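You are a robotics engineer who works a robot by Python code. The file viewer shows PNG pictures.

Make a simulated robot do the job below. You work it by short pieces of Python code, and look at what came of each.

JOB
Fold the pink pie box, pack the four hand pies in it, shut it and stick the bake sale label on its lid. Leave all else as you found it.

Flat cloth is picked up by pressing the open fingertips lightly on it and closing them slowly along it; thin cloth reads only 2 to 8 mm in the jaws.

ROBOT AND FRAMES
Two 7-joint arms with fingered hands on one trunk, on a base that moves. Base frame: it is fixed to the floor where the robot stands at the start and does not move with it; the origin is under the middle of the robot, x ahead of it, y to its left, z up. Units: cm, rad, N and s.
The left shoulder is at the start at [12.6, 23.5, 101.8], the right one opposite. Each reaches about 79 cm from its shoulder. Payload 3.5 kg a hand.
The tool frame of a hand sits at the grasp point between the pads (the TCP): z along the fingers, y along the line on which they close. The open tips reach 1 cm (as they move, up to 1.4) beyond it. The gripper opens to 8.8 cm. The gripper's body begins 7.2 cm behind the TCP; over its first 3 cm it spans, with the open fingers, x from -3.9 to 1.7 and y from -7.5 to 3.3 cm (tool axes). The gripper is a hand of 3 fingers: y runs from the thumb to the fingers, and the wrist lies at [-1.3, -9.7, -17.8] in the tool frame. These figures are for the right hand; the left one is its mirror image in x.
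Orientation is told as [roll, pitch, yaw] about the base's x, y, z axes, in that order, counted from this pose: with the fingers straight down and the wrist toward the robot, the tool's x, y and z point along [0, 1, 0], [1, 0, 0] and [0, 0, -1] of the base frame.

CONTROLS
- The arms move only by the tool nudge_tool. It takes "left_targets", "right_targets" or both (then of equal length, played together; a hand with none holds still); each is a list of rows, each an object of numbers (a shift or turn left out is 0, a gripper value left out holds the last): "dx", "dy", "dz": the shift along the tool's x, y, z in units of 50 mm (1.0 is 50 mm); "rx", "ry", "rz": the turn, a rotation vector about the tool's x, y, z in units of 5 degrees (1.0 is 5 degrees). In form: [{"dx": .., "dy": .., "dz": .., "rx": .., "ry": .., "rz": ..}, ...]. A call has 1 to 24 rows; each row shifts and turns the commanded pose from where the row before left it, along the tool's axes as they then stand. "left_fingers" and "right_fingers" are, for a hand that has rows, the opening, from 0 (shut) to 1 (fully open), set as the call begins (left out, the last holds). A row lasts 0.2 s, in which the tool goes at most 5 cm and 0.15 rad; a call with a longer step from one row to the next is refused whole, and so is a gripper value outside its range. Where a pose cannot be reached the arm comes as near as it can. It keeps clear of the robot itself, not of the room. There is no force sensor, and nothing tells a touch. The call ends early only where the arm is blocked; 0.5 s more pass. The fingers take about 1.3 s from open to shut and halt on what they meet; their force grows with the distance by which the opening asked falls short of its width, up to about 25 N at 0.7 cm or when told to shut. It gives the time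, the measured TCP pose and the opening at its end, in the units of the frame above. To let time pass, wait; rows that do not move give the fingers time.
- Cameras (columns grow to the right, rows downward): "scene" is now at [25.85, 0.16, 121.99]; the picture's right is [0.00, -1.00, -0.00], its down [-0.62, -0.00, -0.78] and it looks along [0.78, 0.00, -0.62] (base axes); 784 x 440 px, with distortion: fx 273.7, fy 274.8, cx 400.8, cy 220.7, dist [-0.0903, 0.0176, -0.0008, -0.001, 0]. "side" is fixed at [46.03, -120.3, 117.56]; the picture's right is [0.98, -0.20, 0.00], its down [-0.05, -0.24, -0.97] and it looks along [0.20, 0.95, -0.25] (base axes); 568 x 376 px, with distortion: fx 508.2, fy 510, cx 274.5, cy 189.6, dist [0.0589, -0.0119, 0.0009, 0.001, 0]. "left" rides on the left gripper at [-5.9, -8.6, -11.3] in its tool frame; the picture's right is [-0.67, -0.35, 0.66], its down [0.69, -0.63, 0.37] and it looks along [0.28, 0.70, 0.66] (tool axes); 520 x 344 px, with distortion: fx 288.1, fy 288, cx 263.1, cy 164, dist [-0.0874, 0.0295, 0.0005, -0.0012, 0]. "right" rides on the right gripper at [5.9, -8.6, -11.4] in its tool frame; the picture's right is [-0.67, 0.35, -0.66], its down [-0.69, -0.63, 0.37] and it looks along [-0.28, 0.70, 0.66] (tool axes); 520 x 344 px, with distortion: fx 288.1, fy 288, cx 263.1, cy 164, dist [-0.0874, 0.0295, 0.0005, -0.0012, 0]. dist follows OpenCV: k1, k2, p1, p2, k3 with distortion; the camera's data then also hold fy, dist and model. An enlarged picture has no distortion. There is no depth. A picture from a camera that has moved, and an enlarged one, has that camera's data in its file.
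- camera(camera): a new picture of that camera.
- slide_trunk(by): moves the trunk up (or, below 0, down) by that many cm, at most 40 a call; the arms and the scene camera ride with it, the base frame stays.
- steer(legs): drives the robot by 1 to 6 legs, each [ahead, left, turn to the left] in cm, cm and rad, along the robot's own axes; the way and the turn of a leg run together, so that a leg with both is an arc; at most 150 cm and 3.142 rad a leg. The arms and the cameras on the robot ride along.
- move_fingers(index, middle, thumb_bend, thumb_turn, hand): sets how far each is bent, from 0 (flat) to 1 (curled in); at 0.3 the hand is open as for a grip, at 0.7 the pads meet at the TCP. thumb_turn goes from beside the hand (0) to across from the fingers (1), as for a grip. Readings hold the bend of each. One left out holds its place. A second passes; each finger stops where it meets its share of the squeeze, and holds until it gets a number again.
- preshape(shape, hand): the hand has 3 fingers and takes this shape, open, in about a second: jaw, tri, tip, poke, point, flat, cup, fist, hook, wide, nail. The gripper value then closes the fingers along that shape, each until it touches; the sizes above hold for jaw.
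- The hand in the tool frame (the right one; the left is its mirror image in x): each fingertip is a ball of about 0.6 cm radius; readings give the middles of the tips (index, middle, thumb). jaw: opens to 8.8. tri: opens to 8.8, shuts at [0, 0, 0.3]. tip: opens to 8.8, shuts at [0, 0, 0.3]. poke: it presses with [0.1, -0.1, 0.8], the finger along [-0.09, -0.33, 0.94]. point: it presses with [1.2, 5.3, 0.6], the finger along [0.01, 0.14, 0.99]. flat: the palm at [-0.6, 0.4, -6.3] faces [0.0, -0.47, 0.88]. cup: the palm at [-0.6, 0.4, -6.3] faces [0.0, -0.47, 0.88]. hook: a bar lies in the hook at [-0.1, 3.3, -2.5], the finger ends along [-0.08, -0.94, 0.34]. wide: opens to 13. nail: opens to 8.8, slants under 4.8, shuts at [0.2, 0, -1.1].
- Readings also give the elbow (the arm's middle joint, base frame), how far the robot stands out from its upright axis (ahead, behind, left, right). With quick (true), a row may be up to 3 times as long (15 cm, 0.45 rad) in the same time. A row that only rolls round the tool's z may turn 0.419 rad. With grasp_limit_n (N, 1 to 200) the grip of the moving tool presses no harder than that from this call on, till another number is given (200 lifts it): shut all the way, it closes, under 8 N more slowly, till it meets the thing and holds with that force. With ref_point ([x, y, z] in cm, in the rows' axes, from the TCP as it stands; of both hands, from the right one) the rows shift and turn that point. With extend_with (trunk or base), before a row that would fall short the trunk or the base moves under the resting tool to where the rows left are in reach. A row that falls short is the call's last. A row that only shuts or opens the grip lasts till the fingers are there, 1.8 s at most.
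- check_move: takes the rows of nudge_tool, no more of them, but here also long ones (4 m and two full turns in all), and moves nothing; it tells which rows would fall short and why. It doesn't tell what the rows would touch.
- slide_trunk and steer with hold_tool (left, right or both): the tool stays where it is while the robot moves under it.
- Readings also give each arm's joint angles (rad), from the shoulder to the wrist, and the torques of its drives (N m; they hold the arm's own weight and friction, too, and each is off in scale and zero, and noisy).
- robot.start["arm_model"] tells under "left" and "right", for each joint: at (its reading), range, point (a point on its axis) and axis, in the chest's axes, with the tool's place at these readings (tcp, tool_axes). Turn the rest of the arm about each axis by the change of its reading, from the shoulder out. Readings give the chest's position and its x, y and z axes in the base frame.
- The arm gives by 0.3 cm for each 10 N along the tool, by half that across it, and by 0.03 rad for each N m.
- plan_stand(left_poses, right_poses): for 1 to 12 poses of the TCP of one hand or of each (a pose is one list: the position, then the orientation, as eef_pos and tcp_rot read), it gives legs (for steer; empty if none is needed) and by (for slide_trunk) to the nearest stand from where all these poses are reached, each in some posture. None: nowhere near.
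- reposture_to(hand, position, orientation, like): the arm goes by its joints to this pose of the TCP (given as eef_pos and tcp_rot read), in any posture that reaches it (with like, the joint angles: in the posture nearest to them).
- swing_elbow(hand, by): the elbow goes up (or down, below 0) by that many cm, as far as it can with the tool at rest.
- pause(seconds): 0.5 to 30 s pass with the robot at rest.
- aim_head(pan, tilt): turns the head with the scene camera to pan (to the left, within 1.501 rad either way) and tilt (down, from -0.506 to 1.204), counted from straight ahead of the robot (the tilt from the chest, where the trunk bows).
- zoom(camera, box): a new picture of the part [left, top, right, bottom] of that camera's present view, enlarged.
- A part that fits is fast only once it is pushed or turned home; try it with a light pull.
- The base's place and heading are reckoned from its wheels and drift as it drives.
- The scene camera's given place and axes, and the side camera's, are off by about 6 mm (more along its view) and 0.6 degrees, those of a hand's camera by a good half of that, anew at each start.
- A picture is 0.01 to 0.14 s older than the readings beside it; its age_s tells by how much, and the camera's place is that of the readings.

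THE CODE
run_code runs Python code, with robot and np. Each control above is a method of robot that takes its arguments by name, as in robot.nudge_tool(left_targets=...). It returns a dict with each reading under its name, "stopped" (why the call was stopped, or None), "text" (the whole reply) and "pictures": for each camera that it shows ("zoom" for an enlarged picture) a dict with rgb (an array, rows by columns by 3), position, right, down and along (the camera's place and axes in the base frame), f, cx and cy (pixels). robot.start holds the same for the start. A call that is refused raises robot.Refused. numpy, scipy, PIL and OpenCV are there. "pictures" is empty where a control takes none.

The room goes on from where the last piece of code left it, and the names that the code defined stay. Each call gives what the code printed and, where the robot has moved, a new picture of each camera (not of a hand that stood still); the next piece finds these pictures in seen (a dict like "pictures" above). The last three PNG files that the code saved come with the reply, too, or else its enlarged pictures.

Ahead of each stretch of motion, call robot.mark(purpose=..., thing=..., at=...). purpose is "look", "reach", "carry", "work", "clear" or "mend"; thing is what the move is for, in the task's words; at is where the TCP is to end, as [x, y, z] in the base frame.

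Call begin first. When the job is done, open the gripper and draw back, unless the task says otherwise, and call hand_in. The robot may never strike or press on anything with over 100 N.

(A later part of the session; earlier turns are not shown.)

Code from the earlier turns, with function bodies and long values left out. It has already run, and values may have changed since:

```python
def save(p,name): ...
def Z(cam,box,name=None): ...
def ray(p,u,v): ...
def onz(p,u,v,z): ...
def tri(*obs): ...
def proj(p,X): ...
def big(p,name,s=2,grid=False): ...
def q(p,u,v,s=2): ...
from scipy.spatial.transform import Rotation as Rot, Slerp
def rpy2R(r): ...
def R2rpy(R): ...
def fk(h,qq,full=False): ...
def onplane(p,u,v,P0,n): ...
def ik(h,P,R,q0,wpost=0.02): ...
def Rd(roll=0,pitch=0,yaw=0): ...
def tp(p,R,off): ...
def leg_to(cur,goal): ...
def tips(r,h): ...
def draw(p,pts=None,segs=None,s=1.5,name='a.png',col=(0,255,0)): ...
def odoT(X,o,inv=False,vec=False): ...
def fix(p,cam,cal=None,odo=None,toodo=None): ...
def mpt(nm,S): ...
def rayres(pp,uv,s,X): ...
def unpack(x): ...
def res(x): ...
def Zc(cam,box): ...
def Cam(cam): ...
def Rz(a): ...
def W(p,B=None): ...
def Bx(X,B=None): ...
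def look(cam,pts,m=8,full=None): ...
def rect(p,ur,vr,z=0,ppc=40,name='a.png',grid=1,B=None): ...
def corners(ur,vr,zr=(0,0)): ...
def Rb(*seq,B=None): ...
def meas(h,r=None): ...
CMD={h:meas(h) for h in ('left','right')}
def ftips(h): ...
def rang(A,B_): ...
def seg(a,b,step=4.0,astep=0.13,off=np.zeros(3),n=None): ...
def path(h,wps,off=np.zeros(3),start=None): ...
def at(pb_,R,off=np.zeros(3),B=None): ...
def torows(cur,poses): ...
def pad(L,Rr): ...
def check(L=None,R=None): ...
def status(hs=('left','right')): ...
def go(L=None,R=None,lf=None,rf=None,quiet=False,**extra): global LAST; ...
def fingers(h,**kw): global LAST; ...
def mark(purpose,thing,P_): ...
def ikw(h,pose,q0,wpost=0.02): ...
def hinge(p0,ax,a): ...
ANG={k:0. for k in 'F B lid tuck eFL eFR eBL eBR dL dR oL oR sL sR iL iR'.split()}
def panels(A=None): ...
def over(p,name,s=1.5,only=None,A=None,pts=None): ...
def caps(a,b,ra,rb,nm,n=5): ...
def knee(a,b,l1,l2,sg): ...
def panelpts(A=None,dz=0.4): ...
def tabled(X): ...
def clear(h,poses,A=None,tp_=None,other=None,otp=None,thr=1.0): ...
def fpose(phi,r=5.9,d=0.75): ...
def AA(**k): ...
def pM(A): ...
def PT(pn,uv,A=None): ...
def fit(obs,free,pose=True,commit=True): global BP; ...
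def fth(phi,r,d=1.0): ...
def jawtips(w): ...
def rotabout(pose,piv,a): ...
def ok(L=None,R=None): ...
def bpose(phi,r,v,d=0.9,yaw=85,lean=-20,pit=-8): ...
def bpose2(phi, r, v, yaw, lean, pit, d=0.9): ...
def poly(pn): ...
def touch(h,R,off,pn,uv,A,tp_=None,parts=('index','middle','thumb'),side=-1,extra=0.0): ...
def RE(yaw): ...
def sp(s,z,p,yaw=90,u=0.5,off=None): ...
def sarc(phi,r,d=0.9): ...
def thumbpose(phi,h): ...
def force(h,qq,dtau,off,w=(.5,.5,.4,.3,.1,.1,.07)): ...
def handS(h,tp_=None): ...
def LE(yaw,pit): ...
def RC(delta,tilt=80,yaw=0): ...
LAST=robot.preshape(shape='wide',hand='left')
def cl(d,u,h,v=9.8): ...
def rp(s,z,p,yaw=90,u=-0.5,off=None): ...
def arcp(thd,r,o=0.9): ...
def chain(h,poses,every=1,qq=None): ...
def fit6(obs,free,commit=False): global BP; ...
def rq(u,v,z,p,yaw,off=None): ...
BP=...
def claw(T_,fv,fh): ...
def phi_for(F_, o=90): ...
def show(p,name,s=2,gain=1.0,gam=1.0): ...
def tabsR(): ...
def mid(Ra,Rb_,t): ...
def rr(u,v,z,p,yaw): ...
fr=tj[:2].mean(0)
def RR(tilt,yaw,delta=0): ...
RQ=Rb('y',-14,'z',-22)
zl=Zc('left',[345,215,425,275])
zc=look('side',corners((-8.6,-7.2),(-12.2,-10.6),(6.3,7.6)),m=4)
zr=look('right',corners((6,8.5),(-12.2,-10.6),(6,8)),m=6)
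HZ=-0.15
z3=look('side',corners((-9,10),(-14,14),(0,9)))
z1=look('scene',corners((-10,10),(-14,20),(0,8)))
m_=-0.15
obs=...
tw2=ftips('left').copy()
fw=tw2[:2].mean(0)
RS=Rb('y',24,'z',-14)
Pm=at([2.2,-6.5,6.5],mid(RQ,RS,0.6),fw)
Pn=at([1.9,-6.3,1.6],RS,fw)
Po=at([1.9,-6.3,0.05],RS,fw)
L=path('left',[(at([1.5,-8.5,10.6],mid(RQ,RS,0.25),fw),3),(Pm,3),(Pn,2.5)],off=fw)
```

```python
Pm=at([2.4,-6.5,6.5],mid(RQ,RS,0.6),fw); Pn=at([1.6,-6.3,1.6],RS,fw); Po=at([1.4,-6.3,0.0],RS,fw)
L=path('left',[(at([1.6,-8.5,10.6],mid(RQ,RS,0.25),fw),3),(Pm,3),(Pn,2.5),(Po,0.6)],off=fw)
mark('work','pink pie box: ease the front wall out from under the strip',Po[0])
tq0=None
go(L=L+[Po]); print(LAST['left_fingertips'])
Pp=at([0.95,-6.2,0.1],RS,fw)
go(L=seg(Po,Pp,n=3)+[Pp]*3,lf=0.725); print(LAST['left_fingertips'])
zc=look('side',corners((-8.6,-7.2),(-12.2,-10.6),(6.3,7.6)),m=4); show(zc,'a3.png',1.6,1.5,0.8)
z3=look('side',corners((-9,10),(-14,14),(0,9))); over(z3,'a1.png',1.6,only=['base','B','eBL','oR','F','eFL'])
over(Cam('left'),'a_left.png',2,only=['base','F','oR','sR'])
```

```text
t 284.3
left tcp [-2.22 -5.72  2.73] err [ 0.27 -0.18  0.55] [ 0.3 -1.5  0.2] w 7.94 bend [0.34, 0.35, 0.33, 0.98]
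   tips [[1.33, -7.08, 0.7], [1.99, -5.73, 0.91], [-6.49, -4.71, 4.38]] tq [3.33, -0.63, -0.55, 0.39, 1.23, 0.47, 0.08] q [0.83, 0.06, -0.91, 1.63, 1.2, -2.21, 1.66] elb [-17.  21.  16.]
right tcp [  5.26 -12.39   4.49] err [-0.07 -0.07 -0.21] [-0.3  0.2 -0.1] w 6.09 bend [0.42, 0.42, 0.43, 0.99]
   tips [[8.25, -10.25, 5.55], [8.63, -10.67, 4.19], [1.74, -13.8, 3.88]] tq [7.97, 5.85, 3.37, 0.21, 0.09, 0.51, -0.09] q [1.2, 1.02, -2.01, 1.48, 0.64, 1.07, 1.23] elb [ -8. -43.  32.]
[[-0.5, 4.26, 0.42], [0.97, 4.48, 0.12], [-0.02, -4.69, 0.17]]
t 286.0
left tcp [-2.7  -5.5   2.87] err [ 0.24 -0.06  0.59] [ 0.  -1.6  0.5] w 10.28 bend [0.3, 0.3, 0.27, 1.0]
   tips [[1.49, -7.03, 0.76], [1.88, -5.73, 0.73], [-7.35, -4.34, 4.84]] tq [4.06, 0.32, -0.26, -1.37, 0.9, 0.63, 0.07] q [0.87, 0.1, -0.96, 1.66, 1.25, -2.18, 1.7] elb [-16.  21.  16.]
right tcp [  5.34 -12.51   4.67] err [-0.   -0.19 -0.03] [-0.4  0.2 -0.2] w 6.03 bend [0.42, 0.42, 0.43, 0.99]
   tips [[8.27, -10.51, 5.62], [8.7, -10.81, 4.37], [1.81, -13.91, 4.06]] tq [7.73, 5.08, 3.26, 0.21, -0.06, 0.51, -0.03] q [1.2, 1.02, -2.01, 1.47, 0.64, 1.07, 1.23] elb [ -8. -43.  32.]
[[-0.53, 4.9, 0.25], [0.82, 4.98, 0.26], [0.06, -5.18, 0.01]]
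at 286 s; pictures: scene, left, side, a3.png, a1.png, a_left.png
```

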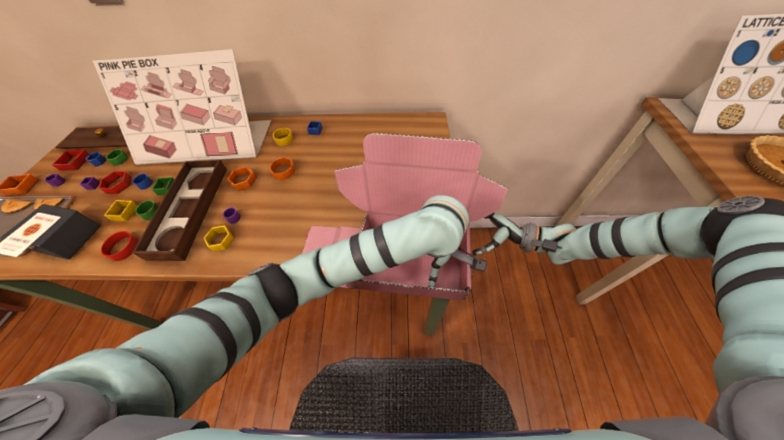

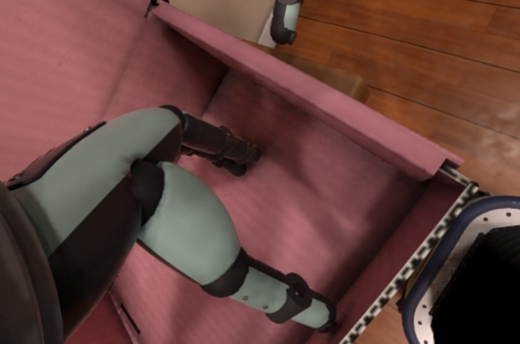

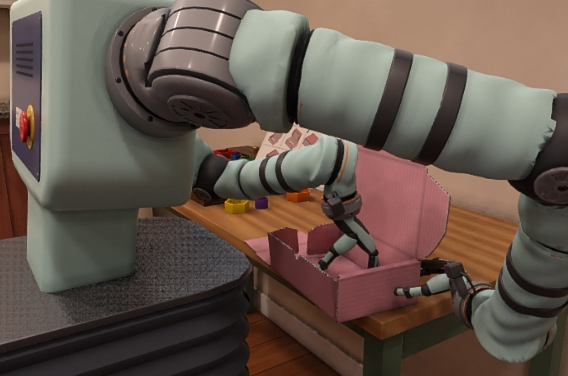

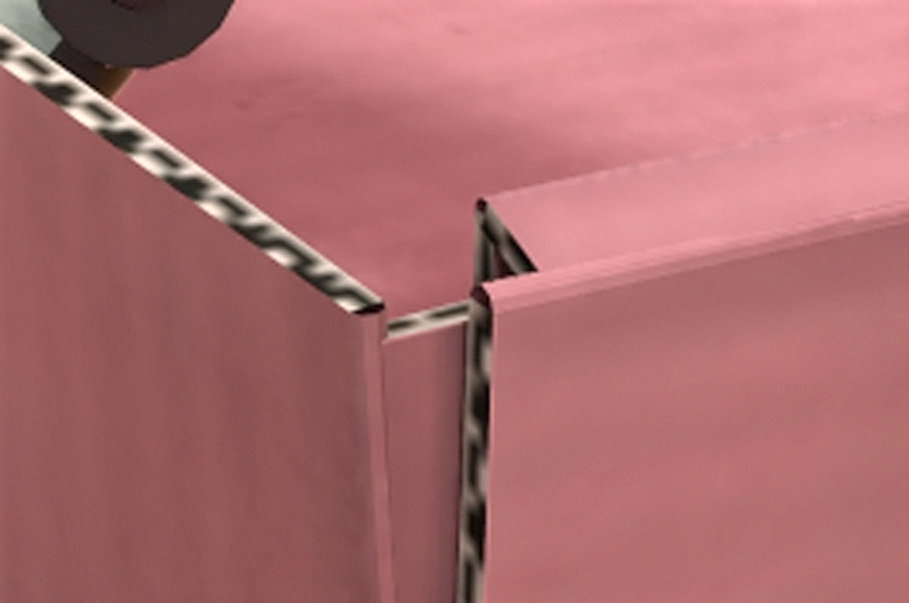

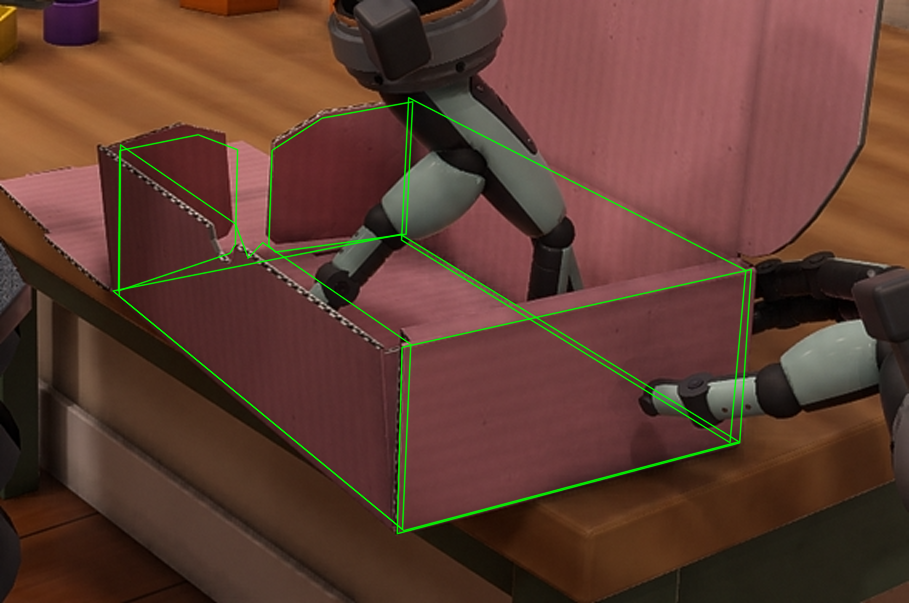

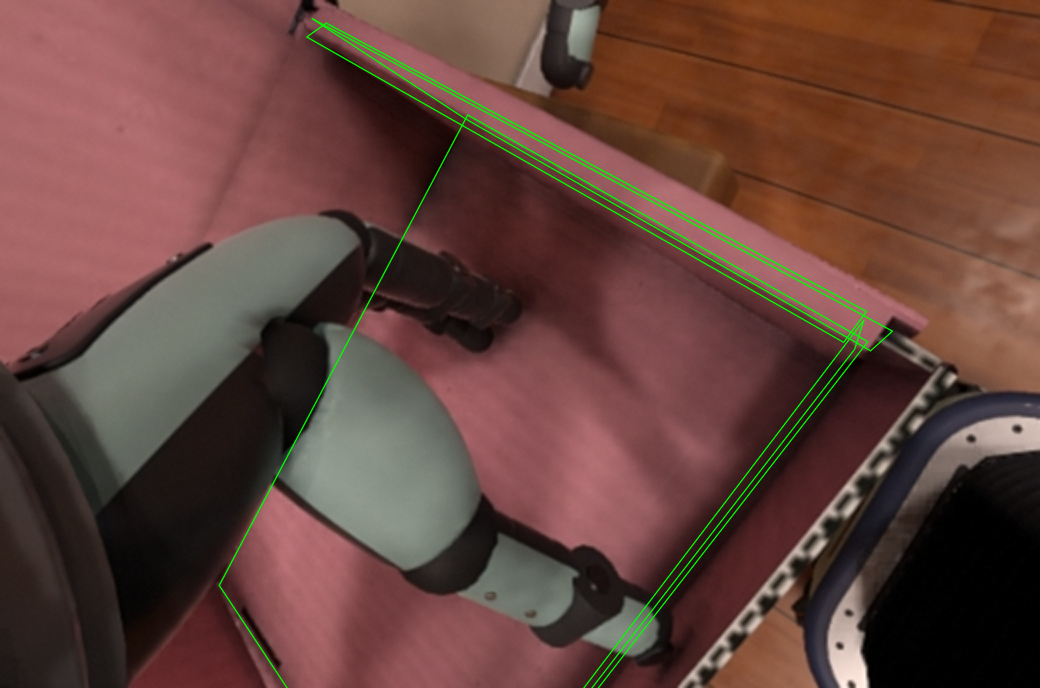

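```python
tw2=np.array([[-0.52,4.95,0.22],[0.88,5.0,0.25],[0.03,-5.2,0.02]]); fw=tw2[:2].mean(0); tl2=tw2[2]; lm2=tw2[1]
ANG['F']=83
RQ=Rb('y',-15,'z',-22)
c=CMD['left']
w=[(at([1.6,-6.3,2.5],RS,fw),2.6),(at([1.6,-6.8,7],mid(RS,RQ,0.25),fw),3),(at([0.2,-9,11],mid(RS,RQ,0.7),fw),3),(at([-0.6,-11.3,10.9],RQ,lm2),3),(at([-0.75,-11.4,9.2],RQ,lm2),1.5)]
L=path('left',w,off=fw)
print(len(L),Bx(L[-1][0]+tw2@RQ.T).round(2).tolist()); clear('left',L,tp_=tw2,thr=0.9)
if ok(L):
    mark('reach','pink pie box: front wall and top of the right wall',L[-1][0])
    go(L=L); print(LAST['left_fingertips'])
    pl=Cam('left'); over(pl,'a_left.png',2,only=['base','F','oR','sR'],pts=tips(LAST,'left'))
    zc=look('side',corners((-8.6,-7.2),(-12.2,-10.6),(6.3,7.6)),m=4); show(zc,'a3.png',1.6,1.5,0.8)
    pr=Cam('right'); over(pr,'a_right.png',2,only=['base','F','oR','sR'],pts=tips(LAST,'left'))
```

```text
10 [[-1.33, -12.68, 9.22], [-0.75, -11.4, 9.2], [-10.26, -8.48, 6.78]]
  left 0 {'thumb/F': 0.26}
  left 1 {'thumb/F': 0.81}
check n=10: every row is in reach
t 288.4
left tcp [ -5.62 -10.61   7.9 ] err [-0.   -0.23 -0.25] [ 0.2 -0.2 -0. ] w 9.39 bend [0.29, 0.28, 0.38, 0.97]
   tips [[-1.08, -12.99, 9.36], [-0.47, -11.72, 9.13], [-10.33, -8.67, 6.56]] tq [8.33, -1.39, 4.46, 3.0, -0.35, -0.08, 0.1] q [0.96, 0.2, -1.37, 2.05, 0.6, -1.95, 1.92] elb [-14.  24.  18.]
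right tcp [  5.44 -12.37   4.63] err [ 0.11 -0.05 -0.07] [-0.2  0.2 -0.2] w 6.03 bend [0.42, 0.42, 0.43, 0.99]
   tips [[8.38, -10.37, 5.58], [8.81, -10.66, 4.34], [1.92, -13.78, 4.02]] tq [7.4, 6.04, 3.55, 0.24, 0.07, 0.56, -0.06] q [1.2, 1.03, -2.01, 1.48, 0.64, 1.06, 1.23] elb [ -8. -43.  32.]
[[-0.5, 5.31, -0.08], [0.91, 5.33, 0.17], [0.02, -5.27, -0.04]]
at 288 s; pictures: scene, left, side, a_left.png, a3.png, a_right.png
```

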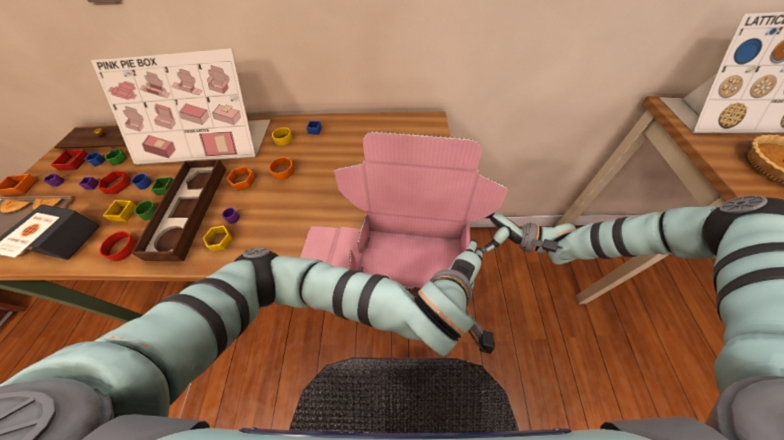

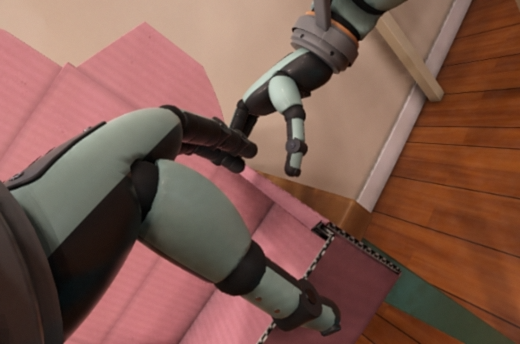

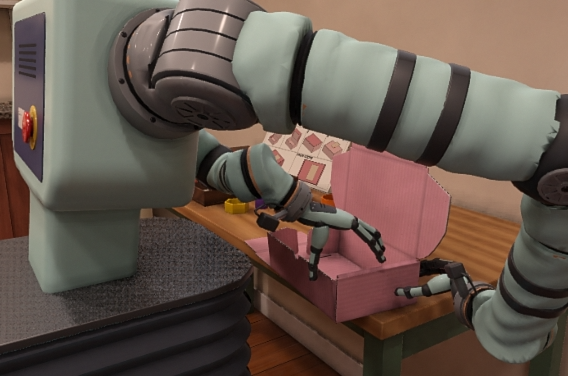

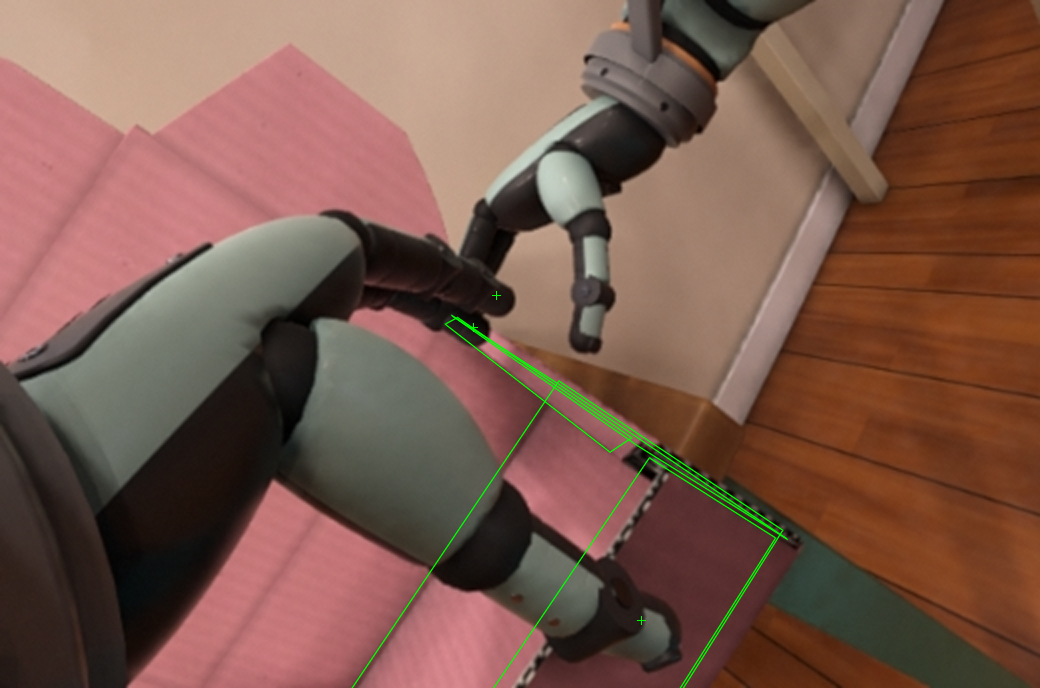

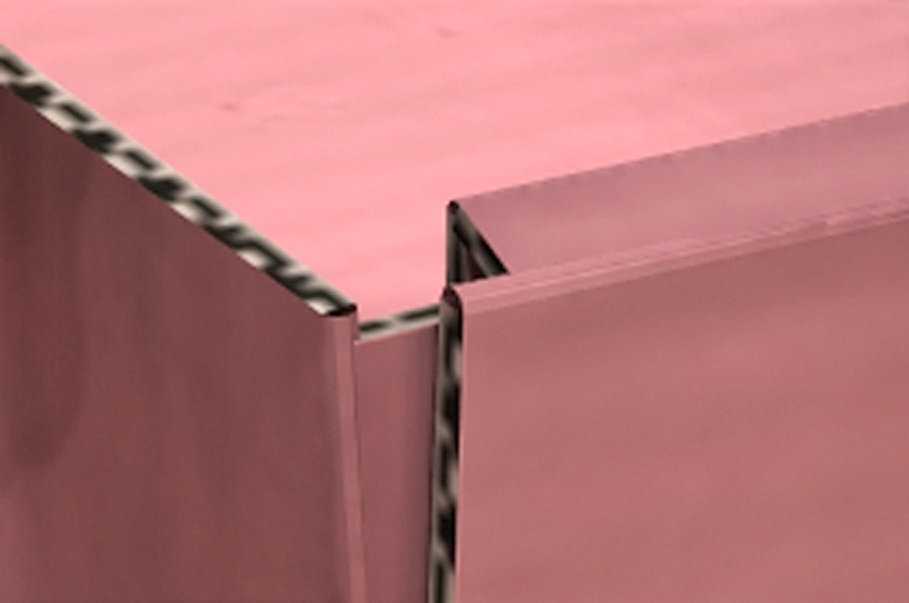

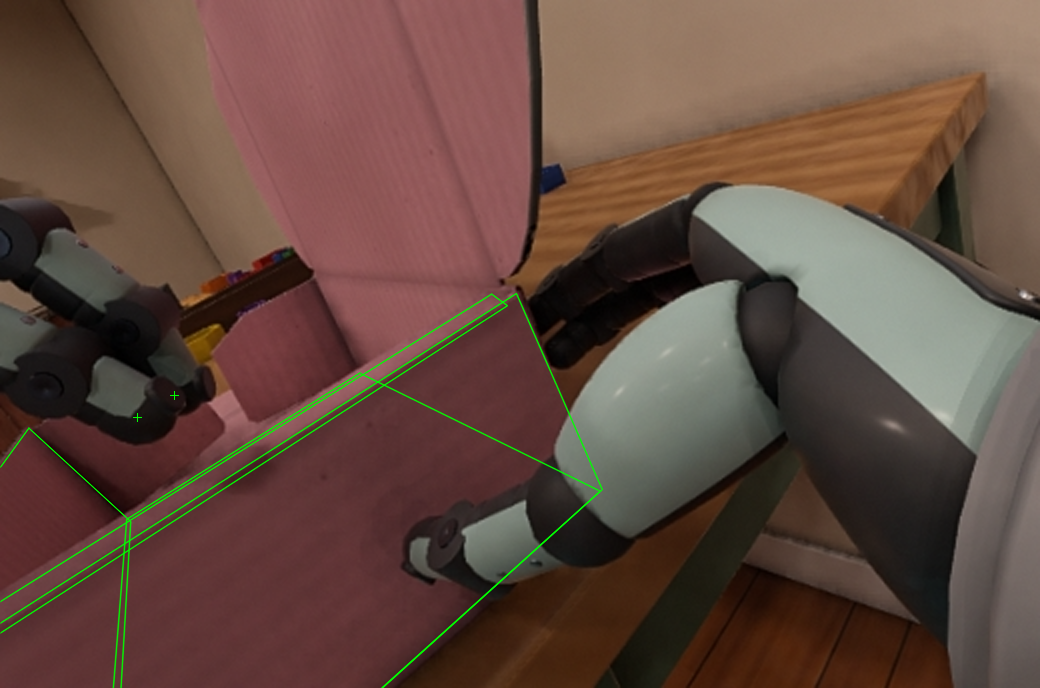

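```python
tw2=ftips('left').copy(); tl2=tw2[2]; lm2=tw2[1]; CMD['left']=meas('left'); CMD['right']=meas('right')
Pa=at([0.85,-11.42,8.7],RQ,lm2); Pb=at([0.9,-11.42,8.15],RQ,lm2)
print(Bx(Pb[0]+tw2@RQ.T).round(2).tolist())
L=seg(CMD['left'],Pa,n=3)+seg(Pa,Pb,n=2)
c=CMD['right']; R=seg(c,(c[0]+Rz(BP[3])@np.array([-0.2,0,0]),c[1]),n=3)
mark('work','pink pie box: square the front and back walls',Pb[0])
go(L=L,R=R); print(LAST['left_fingertips'])
tq0=np.array(LAST['left_joint torques'])
zc=look('side',corners((-8.6,-7.2),(-12.2,-10.6),(6.3,7.6)),m=4); show(zc,'a3.png',1.6,1.5,0.8)
z3=look('side',corners((-9,10),(-14,14),(0,9))); over(z3,'a1.png',1.6,A=AA(F=88,B=88),only=['base','B','eBL','oR','F','eFL'])
zl=Zc('left',[190,110,360,260]); show(zl,'a_left.png',2,1.3,0.8)
```

```text
[[0.29, -12.7, 8.39], [0.9, -11.42, 8.15], [-8.98, -8.39, 5.61]]
t 289.8
left tcp [ -4.28 -10.21   7.12] err [-0.02  0.11  0.19] [ 0.1 -0.1 -0.1] w 9.61 bend [0.29, 0.28, 0.38, 0.97]
   tips [[0.27, -12.6, 8.57], [0.88, -11.32, 8.34], [-9.09, -8.28, 5.83]] tq [8.91, -0.06, 4.74, 2.62, -0.67, -0.18, 0.11] q [0.99, 0.23, -1.38, 2.02, 0.58, -1.87, 1.91] elb [-14.  25.  19.]
right tcp [  5.33 -12.51   4.64] err [ 0.08 -0.13  0.01] [-0.   0.2 -0. ] w 6.01 bend [0.42, 0.42, 0.43, 0.99]
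   tips [[8.27, -10.5, 5.58], [8.69, -10.8, 4.34], [1.8, -13.91, 4.04]] tq [7.62, 5.51, 3.33, 0.76, -0.01, 0.53, -0.1] q [1.2, 1.03, -2.01, 1.48, 0.64, 1.06, 1.22] elb [ -8. -43.  32.]
[[-0.5, 5.31, -0.08], [0.91, 5.33, 0.17], [-0.02, -5.34, -0.1]]
at 290 s; pictures: scene, left, side, a3.png, a1.png, a_left.png
```

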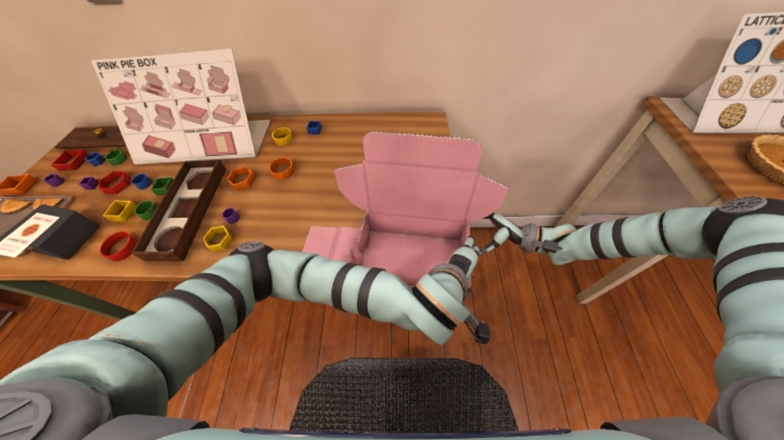

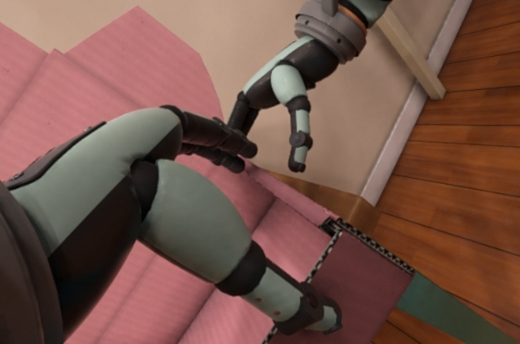

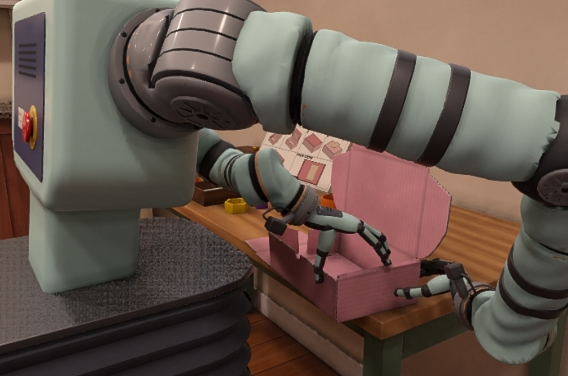

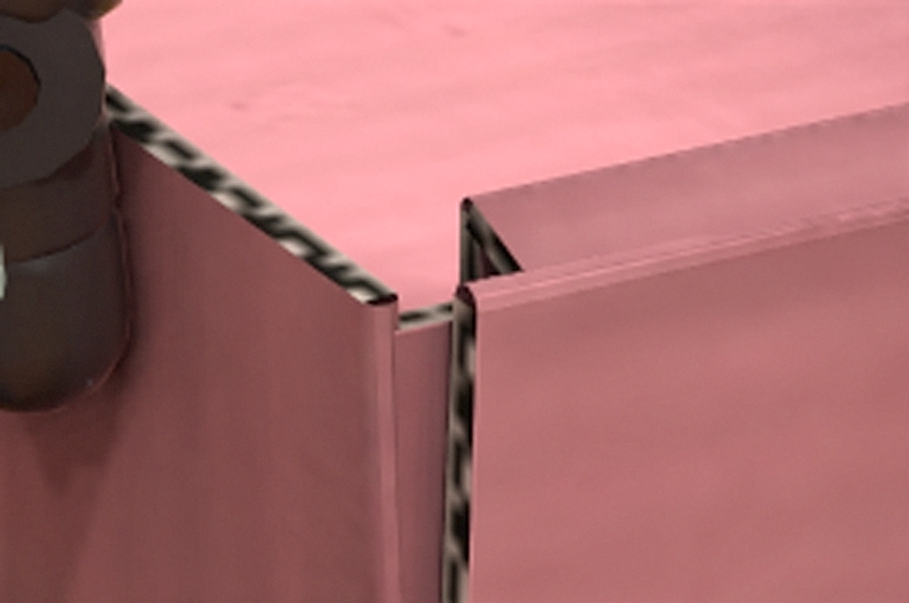

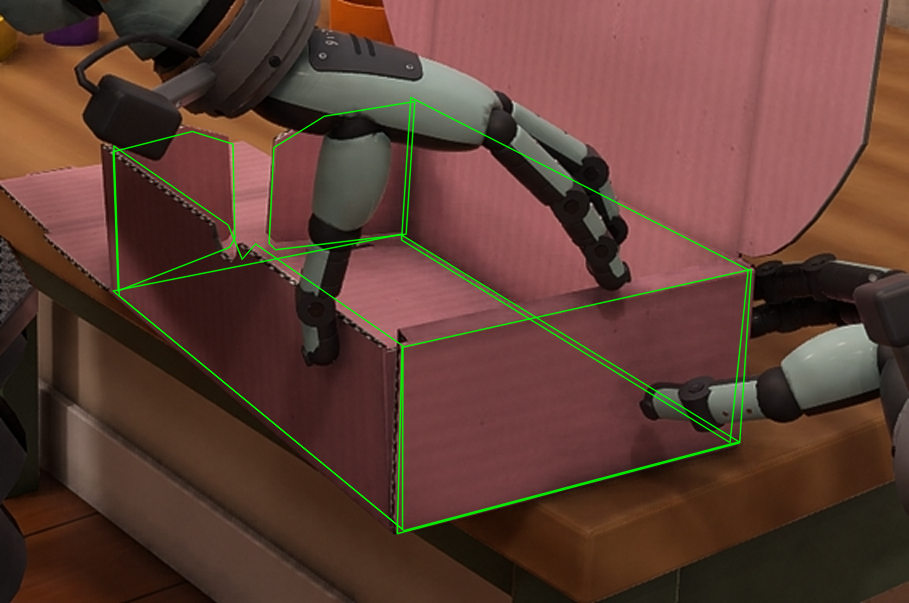

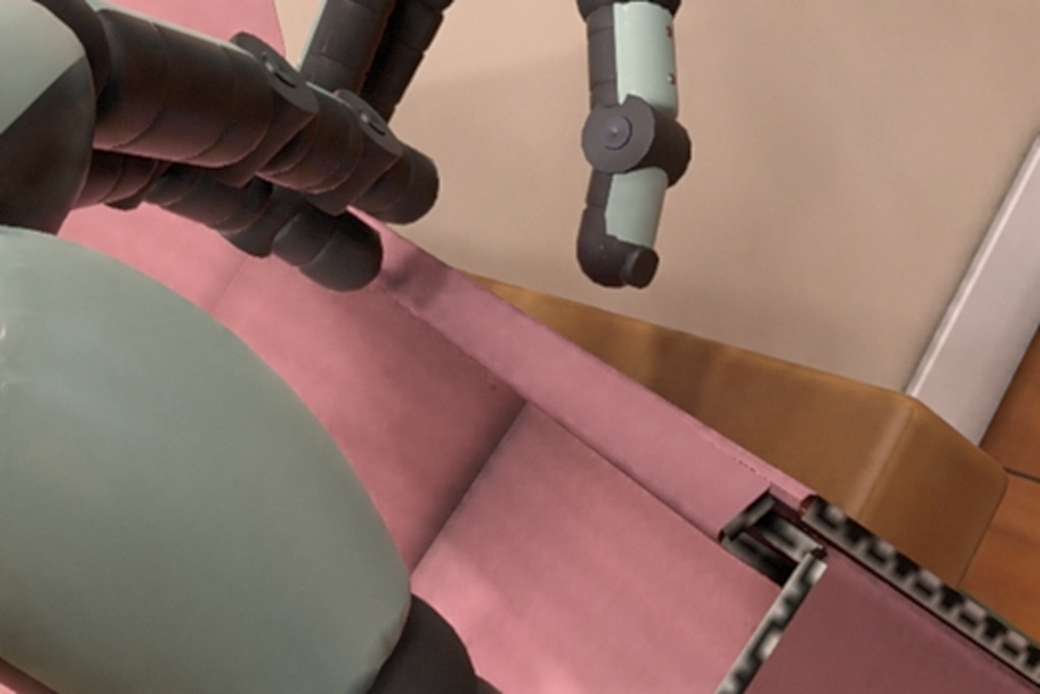

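```python
Pa=at([1.4,-11.52,8.0],RQ,lm2); Pc=at([1.45,-11.52,6.9],RQ,lm2)
L=seg(CMD['left'],Pa,n=2)+[Pa]+seg(Pa,Pc,n=4)+[Pc]*2
c=CMD['right']; R=seg(c,(c[0]+Rz(BP[3])@np.array([-0.2,0,0]),c[1]),n=2)
mark('work','pink pie box: press the right wall top down',Pc[0])
go(L=L,R=R); print(LAST['left_fingertips'],force('left',np.array(LAST['left_joint angles']),np.array(LAST['left_joint torques'])-tq0,lm2))
zc=look('side',corners((-8.6,-7.2),(-12.2,-10.6),(6.3,7.6)),m=4); show(zc,'a3.png',1.6,1.5,0.8)
z3=look('side',corners((-9,10),(-14,14),(0,9))); over(z3,'a1.png',1.6,A=AA(F=88,B=88),only=['base','B','eBL','oR','F','eFL'])
zl=Zc('left',[190,110,360,260]); show(zl,'a_left.png',2,1.3,0.8)
```

```text
t 292.1
left tcp [ -3.93 -10.1    6.33] err [-0.22  0.32  0.65] [-0.2 -0.8  0.1] w 9.37 bend [0.27, 0.27, 0.38, 0.97]
   tips [[0.66, -12.45, 7.65], [1.29, -11.33, 7.71], [-8.77, -8.21, 5.0]] tq [6.13, 1.17, 2.16, -0.79, 0.77, 0.07, 0.03] q [0.99, 0.24, -1.4, 1.99, 0.54, -1.82, 1.9] elb [-13.  25.  19.]
right tcp [  5.12 -12.41   4.76] err [ 0.08 -0.04  0.13] [-0.1 -0.   0. ] w 6.21 bend [0.42, 0.42, 0.41, 0.99]
   tips [[8.06, -10.4, 5.71], [8.49, -10.7, 4.47], [1.74, -13.85, 4.03]] tq [7.59, 3.83, 3.8, 1.61, -0.17, 0.93, 0.01] q [1.2, 1.03, -2.01, 1.49, 0.64, 1.06, 1.22] elb [ -8. -43.  32.]
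[[-0.46, 5.3, 0.13], [0.81, 5.47, 0.12], [-0.06, -5.36, -0.14]] (array([-3.503,  1.591, 10.36 ]), array([ 0.01, -0.91, -0.26, -0.2 , -0.  , -0.09, -0.06]))
at 292 s; pictures: scene, left, side, a3.png, a1.png, a_left.png
```

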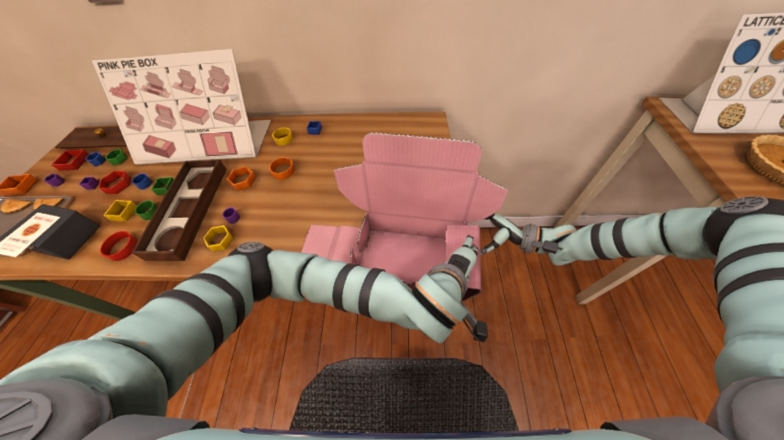

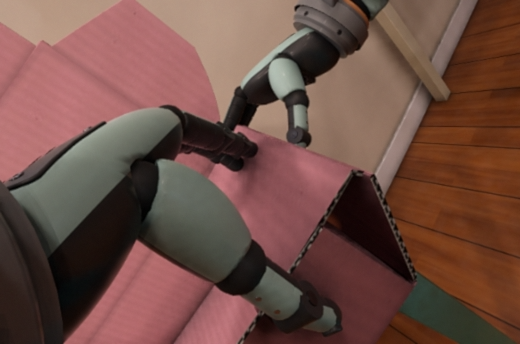

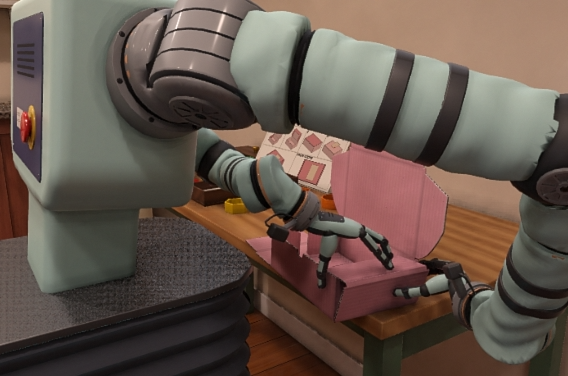

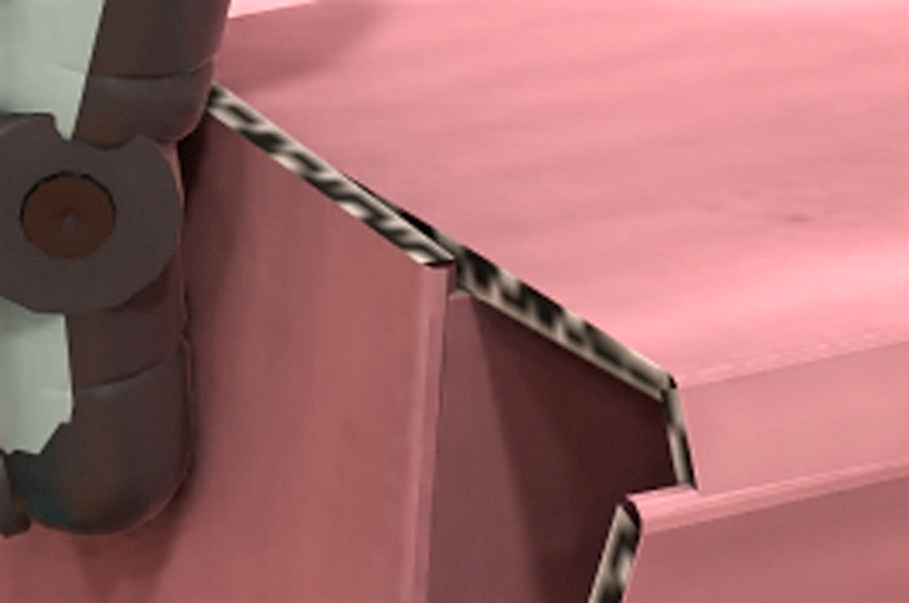

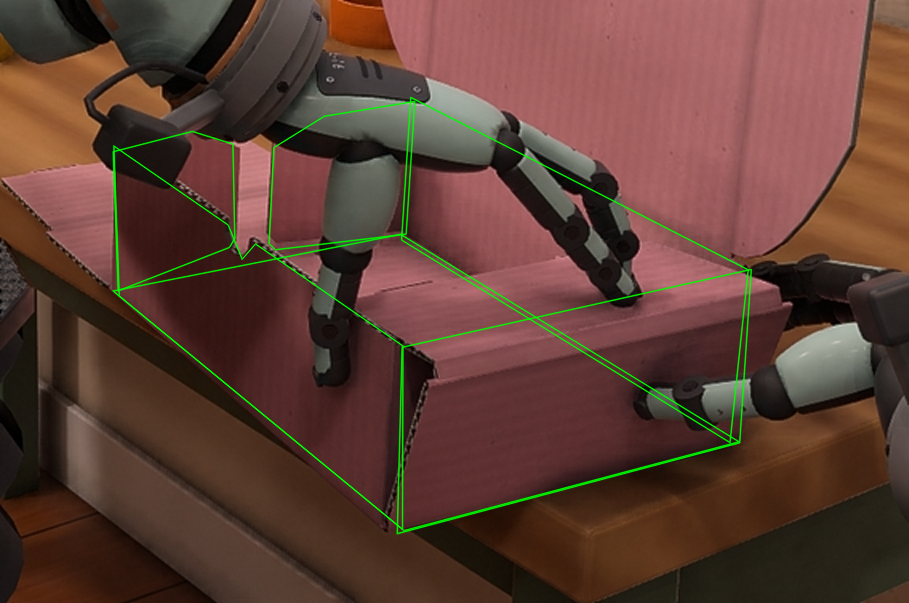

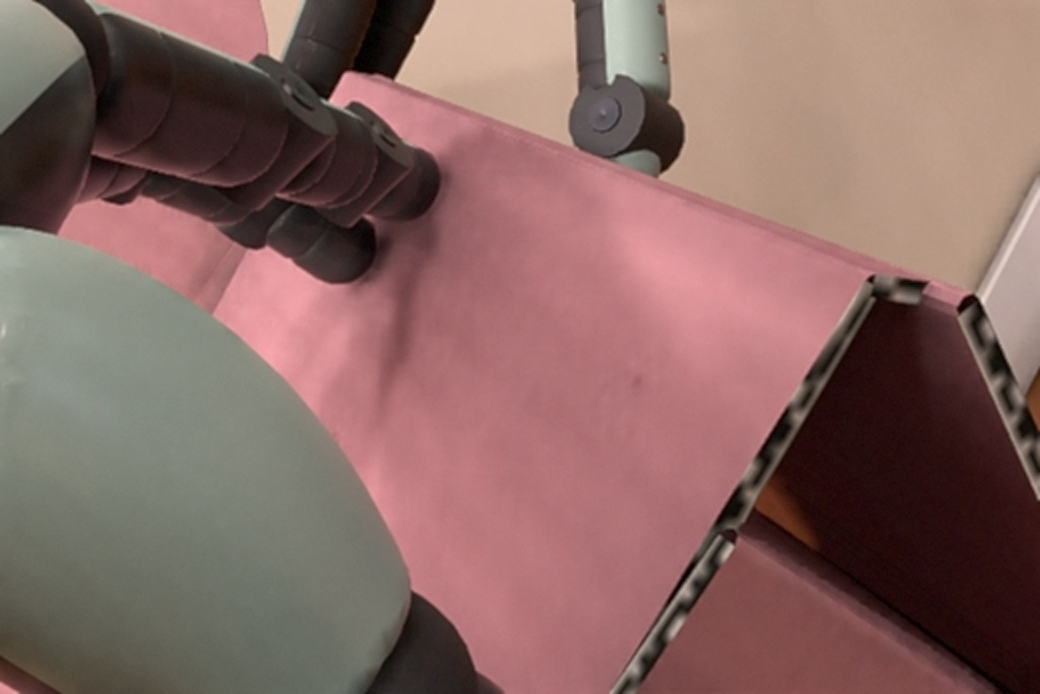

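```python
ANG.update(oR=71,sR=38,iR=70,F=88,B=88)
z3=look('side',corners((-9,10),(-15,14),(0,9))); z1=look('scene',corners((-10,10),(-15,20),(0,8)))
over(z3,'a3.png',1.6); over(z1,'a1.png',1.5)
tw=np.array([[-0.52,6.95,-1.2],[0.95,7.08,-1.07],[0,-7.1,-1.3]]); fm=tw[:2].mean(0); tl=tw[2]
c=CMD['left']; Rc=RC(13,80,-4)
w=[(at([0.8,-11.3,9.2],RQ,lm2),2),(at([-4.6,-8,10.6],mid(RQ,Rc,0.1)),3),(at([-3.5,4,13],mid(RQ,Rc,0.5)),4.5),(at([-1.5,16.5,11.5],mid(RQ,Rc,0.85)),4.5),(at([9.2,16.2,5.3],Rc,fm),3)]
L=path('left',w); print(len(L))
clear('left',L[1:4],thr=0.8); print('-'); clear('left',L[3:],tp_=tw,thr=1.2)
chain('left',L,3); ok(L)
```

```text
17
-
0 [ 0.99  0.23 -1.38  1.99  0.57 -1.83  1.89] 0.0 0.0
3 [ 0.96  0.34 -1.26  2.16  0.67 -1.82  1.92] 0.0 0.0
6 [ 0.83  0.72 -1.1   2.33  0.67 -1.34  1.88] 0.0 0.0
9 [ 0.67  1.05 -0.96  2.3   0.76 -0.72  1.74] 0.0 0.0
12 [ 0.49  1.22 -0.84  2.1   1.7  -0.29  0.8 ] 0.0 0.0
15 [ 0.31  0.93 -0.56  1.79  2.23 -0.62  0.43] 0.0 0.0
16 [ 0.32  0.84 -0.55  1.68  2.31 -0.68  0.38] 0.0 0.0
check n=17: every row is in reach
at 292 s; pictures: scene, side, a3.png, a1.png
```

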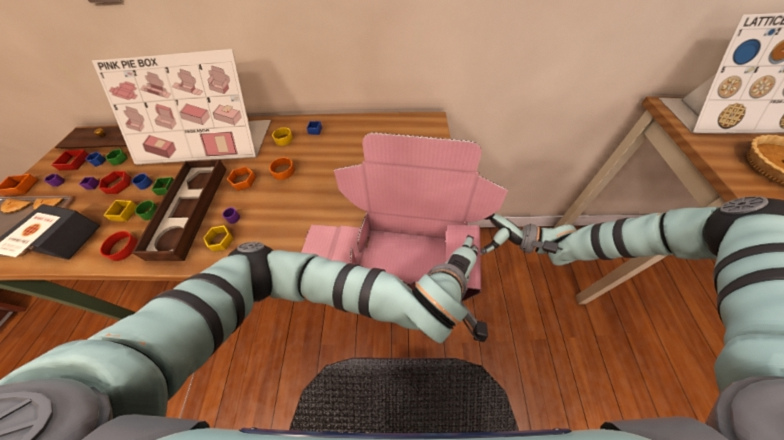

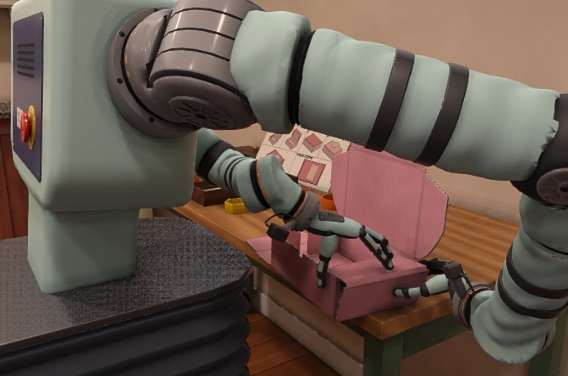

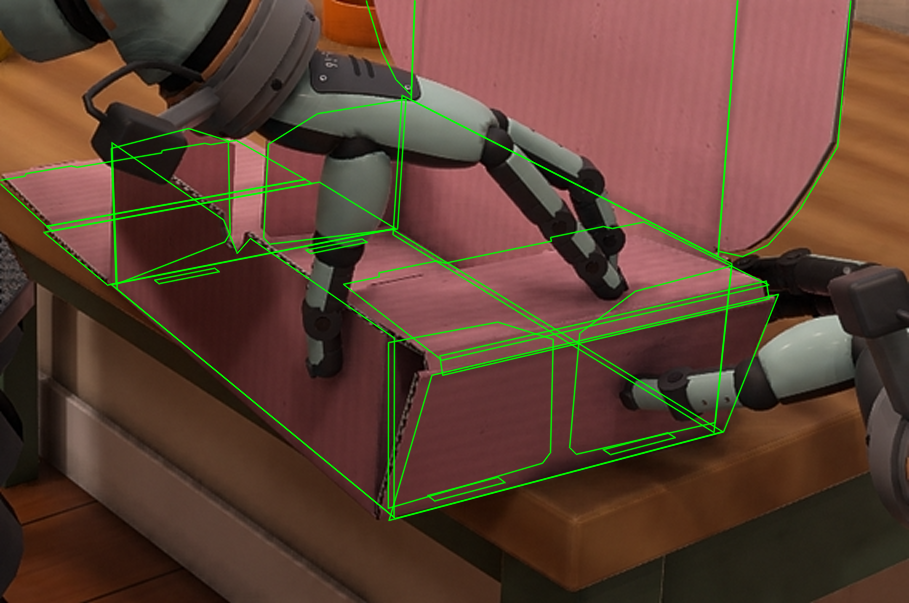

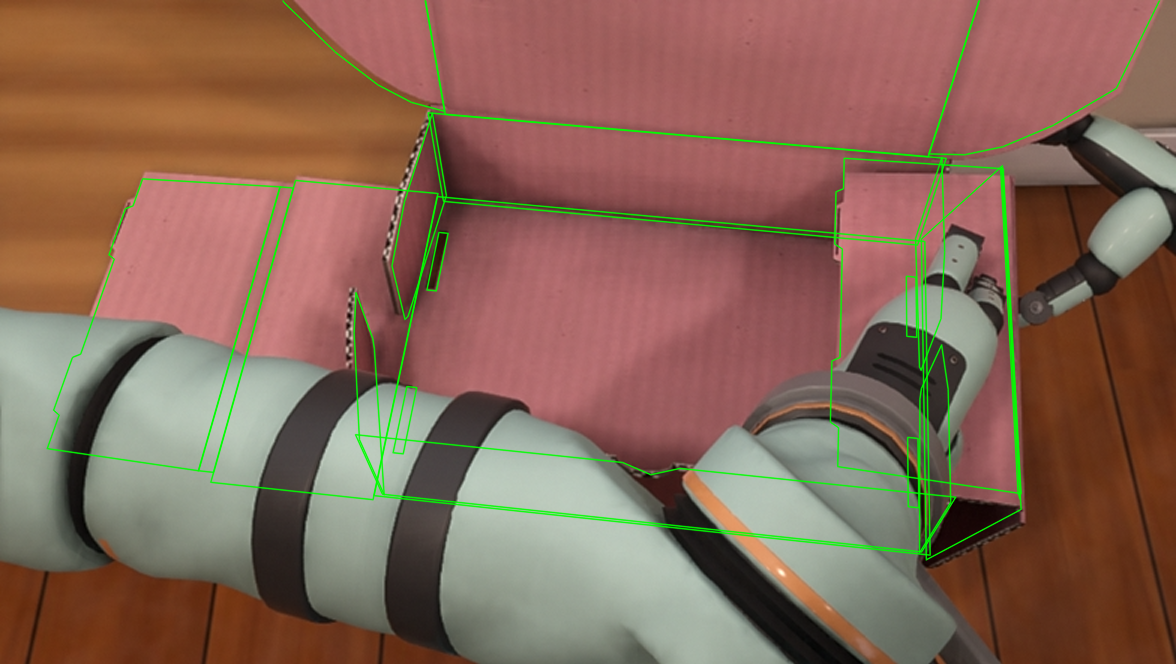

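```python
c=CMD['right']; Pf=c[0]+c[1]@fr; Rn=Rot.from_euler('z',7,degrees=True).as_matrix()@c[1]
Rr=seg(c,(Pf+Rz(BP[3])@np.array([0.3,0.2,0])-Rn@fr,Rn),n=3,off=fr)
mark('mend','pink pie box: hold the walls again for a new roll',L[-1][0])
go(L=L,R=Rr,lf=1.0); print(LAST['left_fingertips'])
ANG.update(oR=63,F=82,B=85)
z3=look('side',corners((-9,10),(-17,16),(0,9))); z1=look('scene',corners((-10,10),(-17,22),(0,8)))
over(z3,'a3.png',1.6); over(z1,'a1.png',1.5); pl=Cam('left'); over(pl,'a_left.png',2)
```

```text
t 296.7
left tcp [ 2.47 15.58  7.  ] err [0.16 0.06 0.11] [ 0.   0.1 -0.1] w 12.98 bend [0.12, 0.15, 0.0, 1.0]
   tips [[9.59, 16.21, 6.06], [9.3, 16.29, 4.72], [-4.22, 17.32, 8.89]] tq [10.06, 7.12, 4.57, 0.87, 0.08, 0.36, 0.03] q [1.08, 1.15, -1.74, 1.72, 0.75, 0.61, 1.72] elb [-20.  47.  32.]
right tcp [  5.6  -12.6    4.58] err [-0.02 -0.07 -0.05] [0.  0.2 0.1] w 6.31 bend [0.42, 0.42, 0.41, 0.99]
   tips [[8.26, -10.1, 5.61], [8.73, -10.49, 4.28], [2.41, -14.44, 3.87]] tq [8.02, 5.74, 2.98, -0.32, 0.21, 0.46, -0.02] q [1.24, 0.96, -2.06, 1.35, 0.47, 1.2, 1.32] elb [ -7. -41.  32.]
[[-0.48, 7.09, -1.23], [0.88, 7.1, -1.05], [-0.07, -7.05, -1.3]]
at 297 s; pictures: scene, right, left, side, a3.png, a1.png, a_left.png
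```

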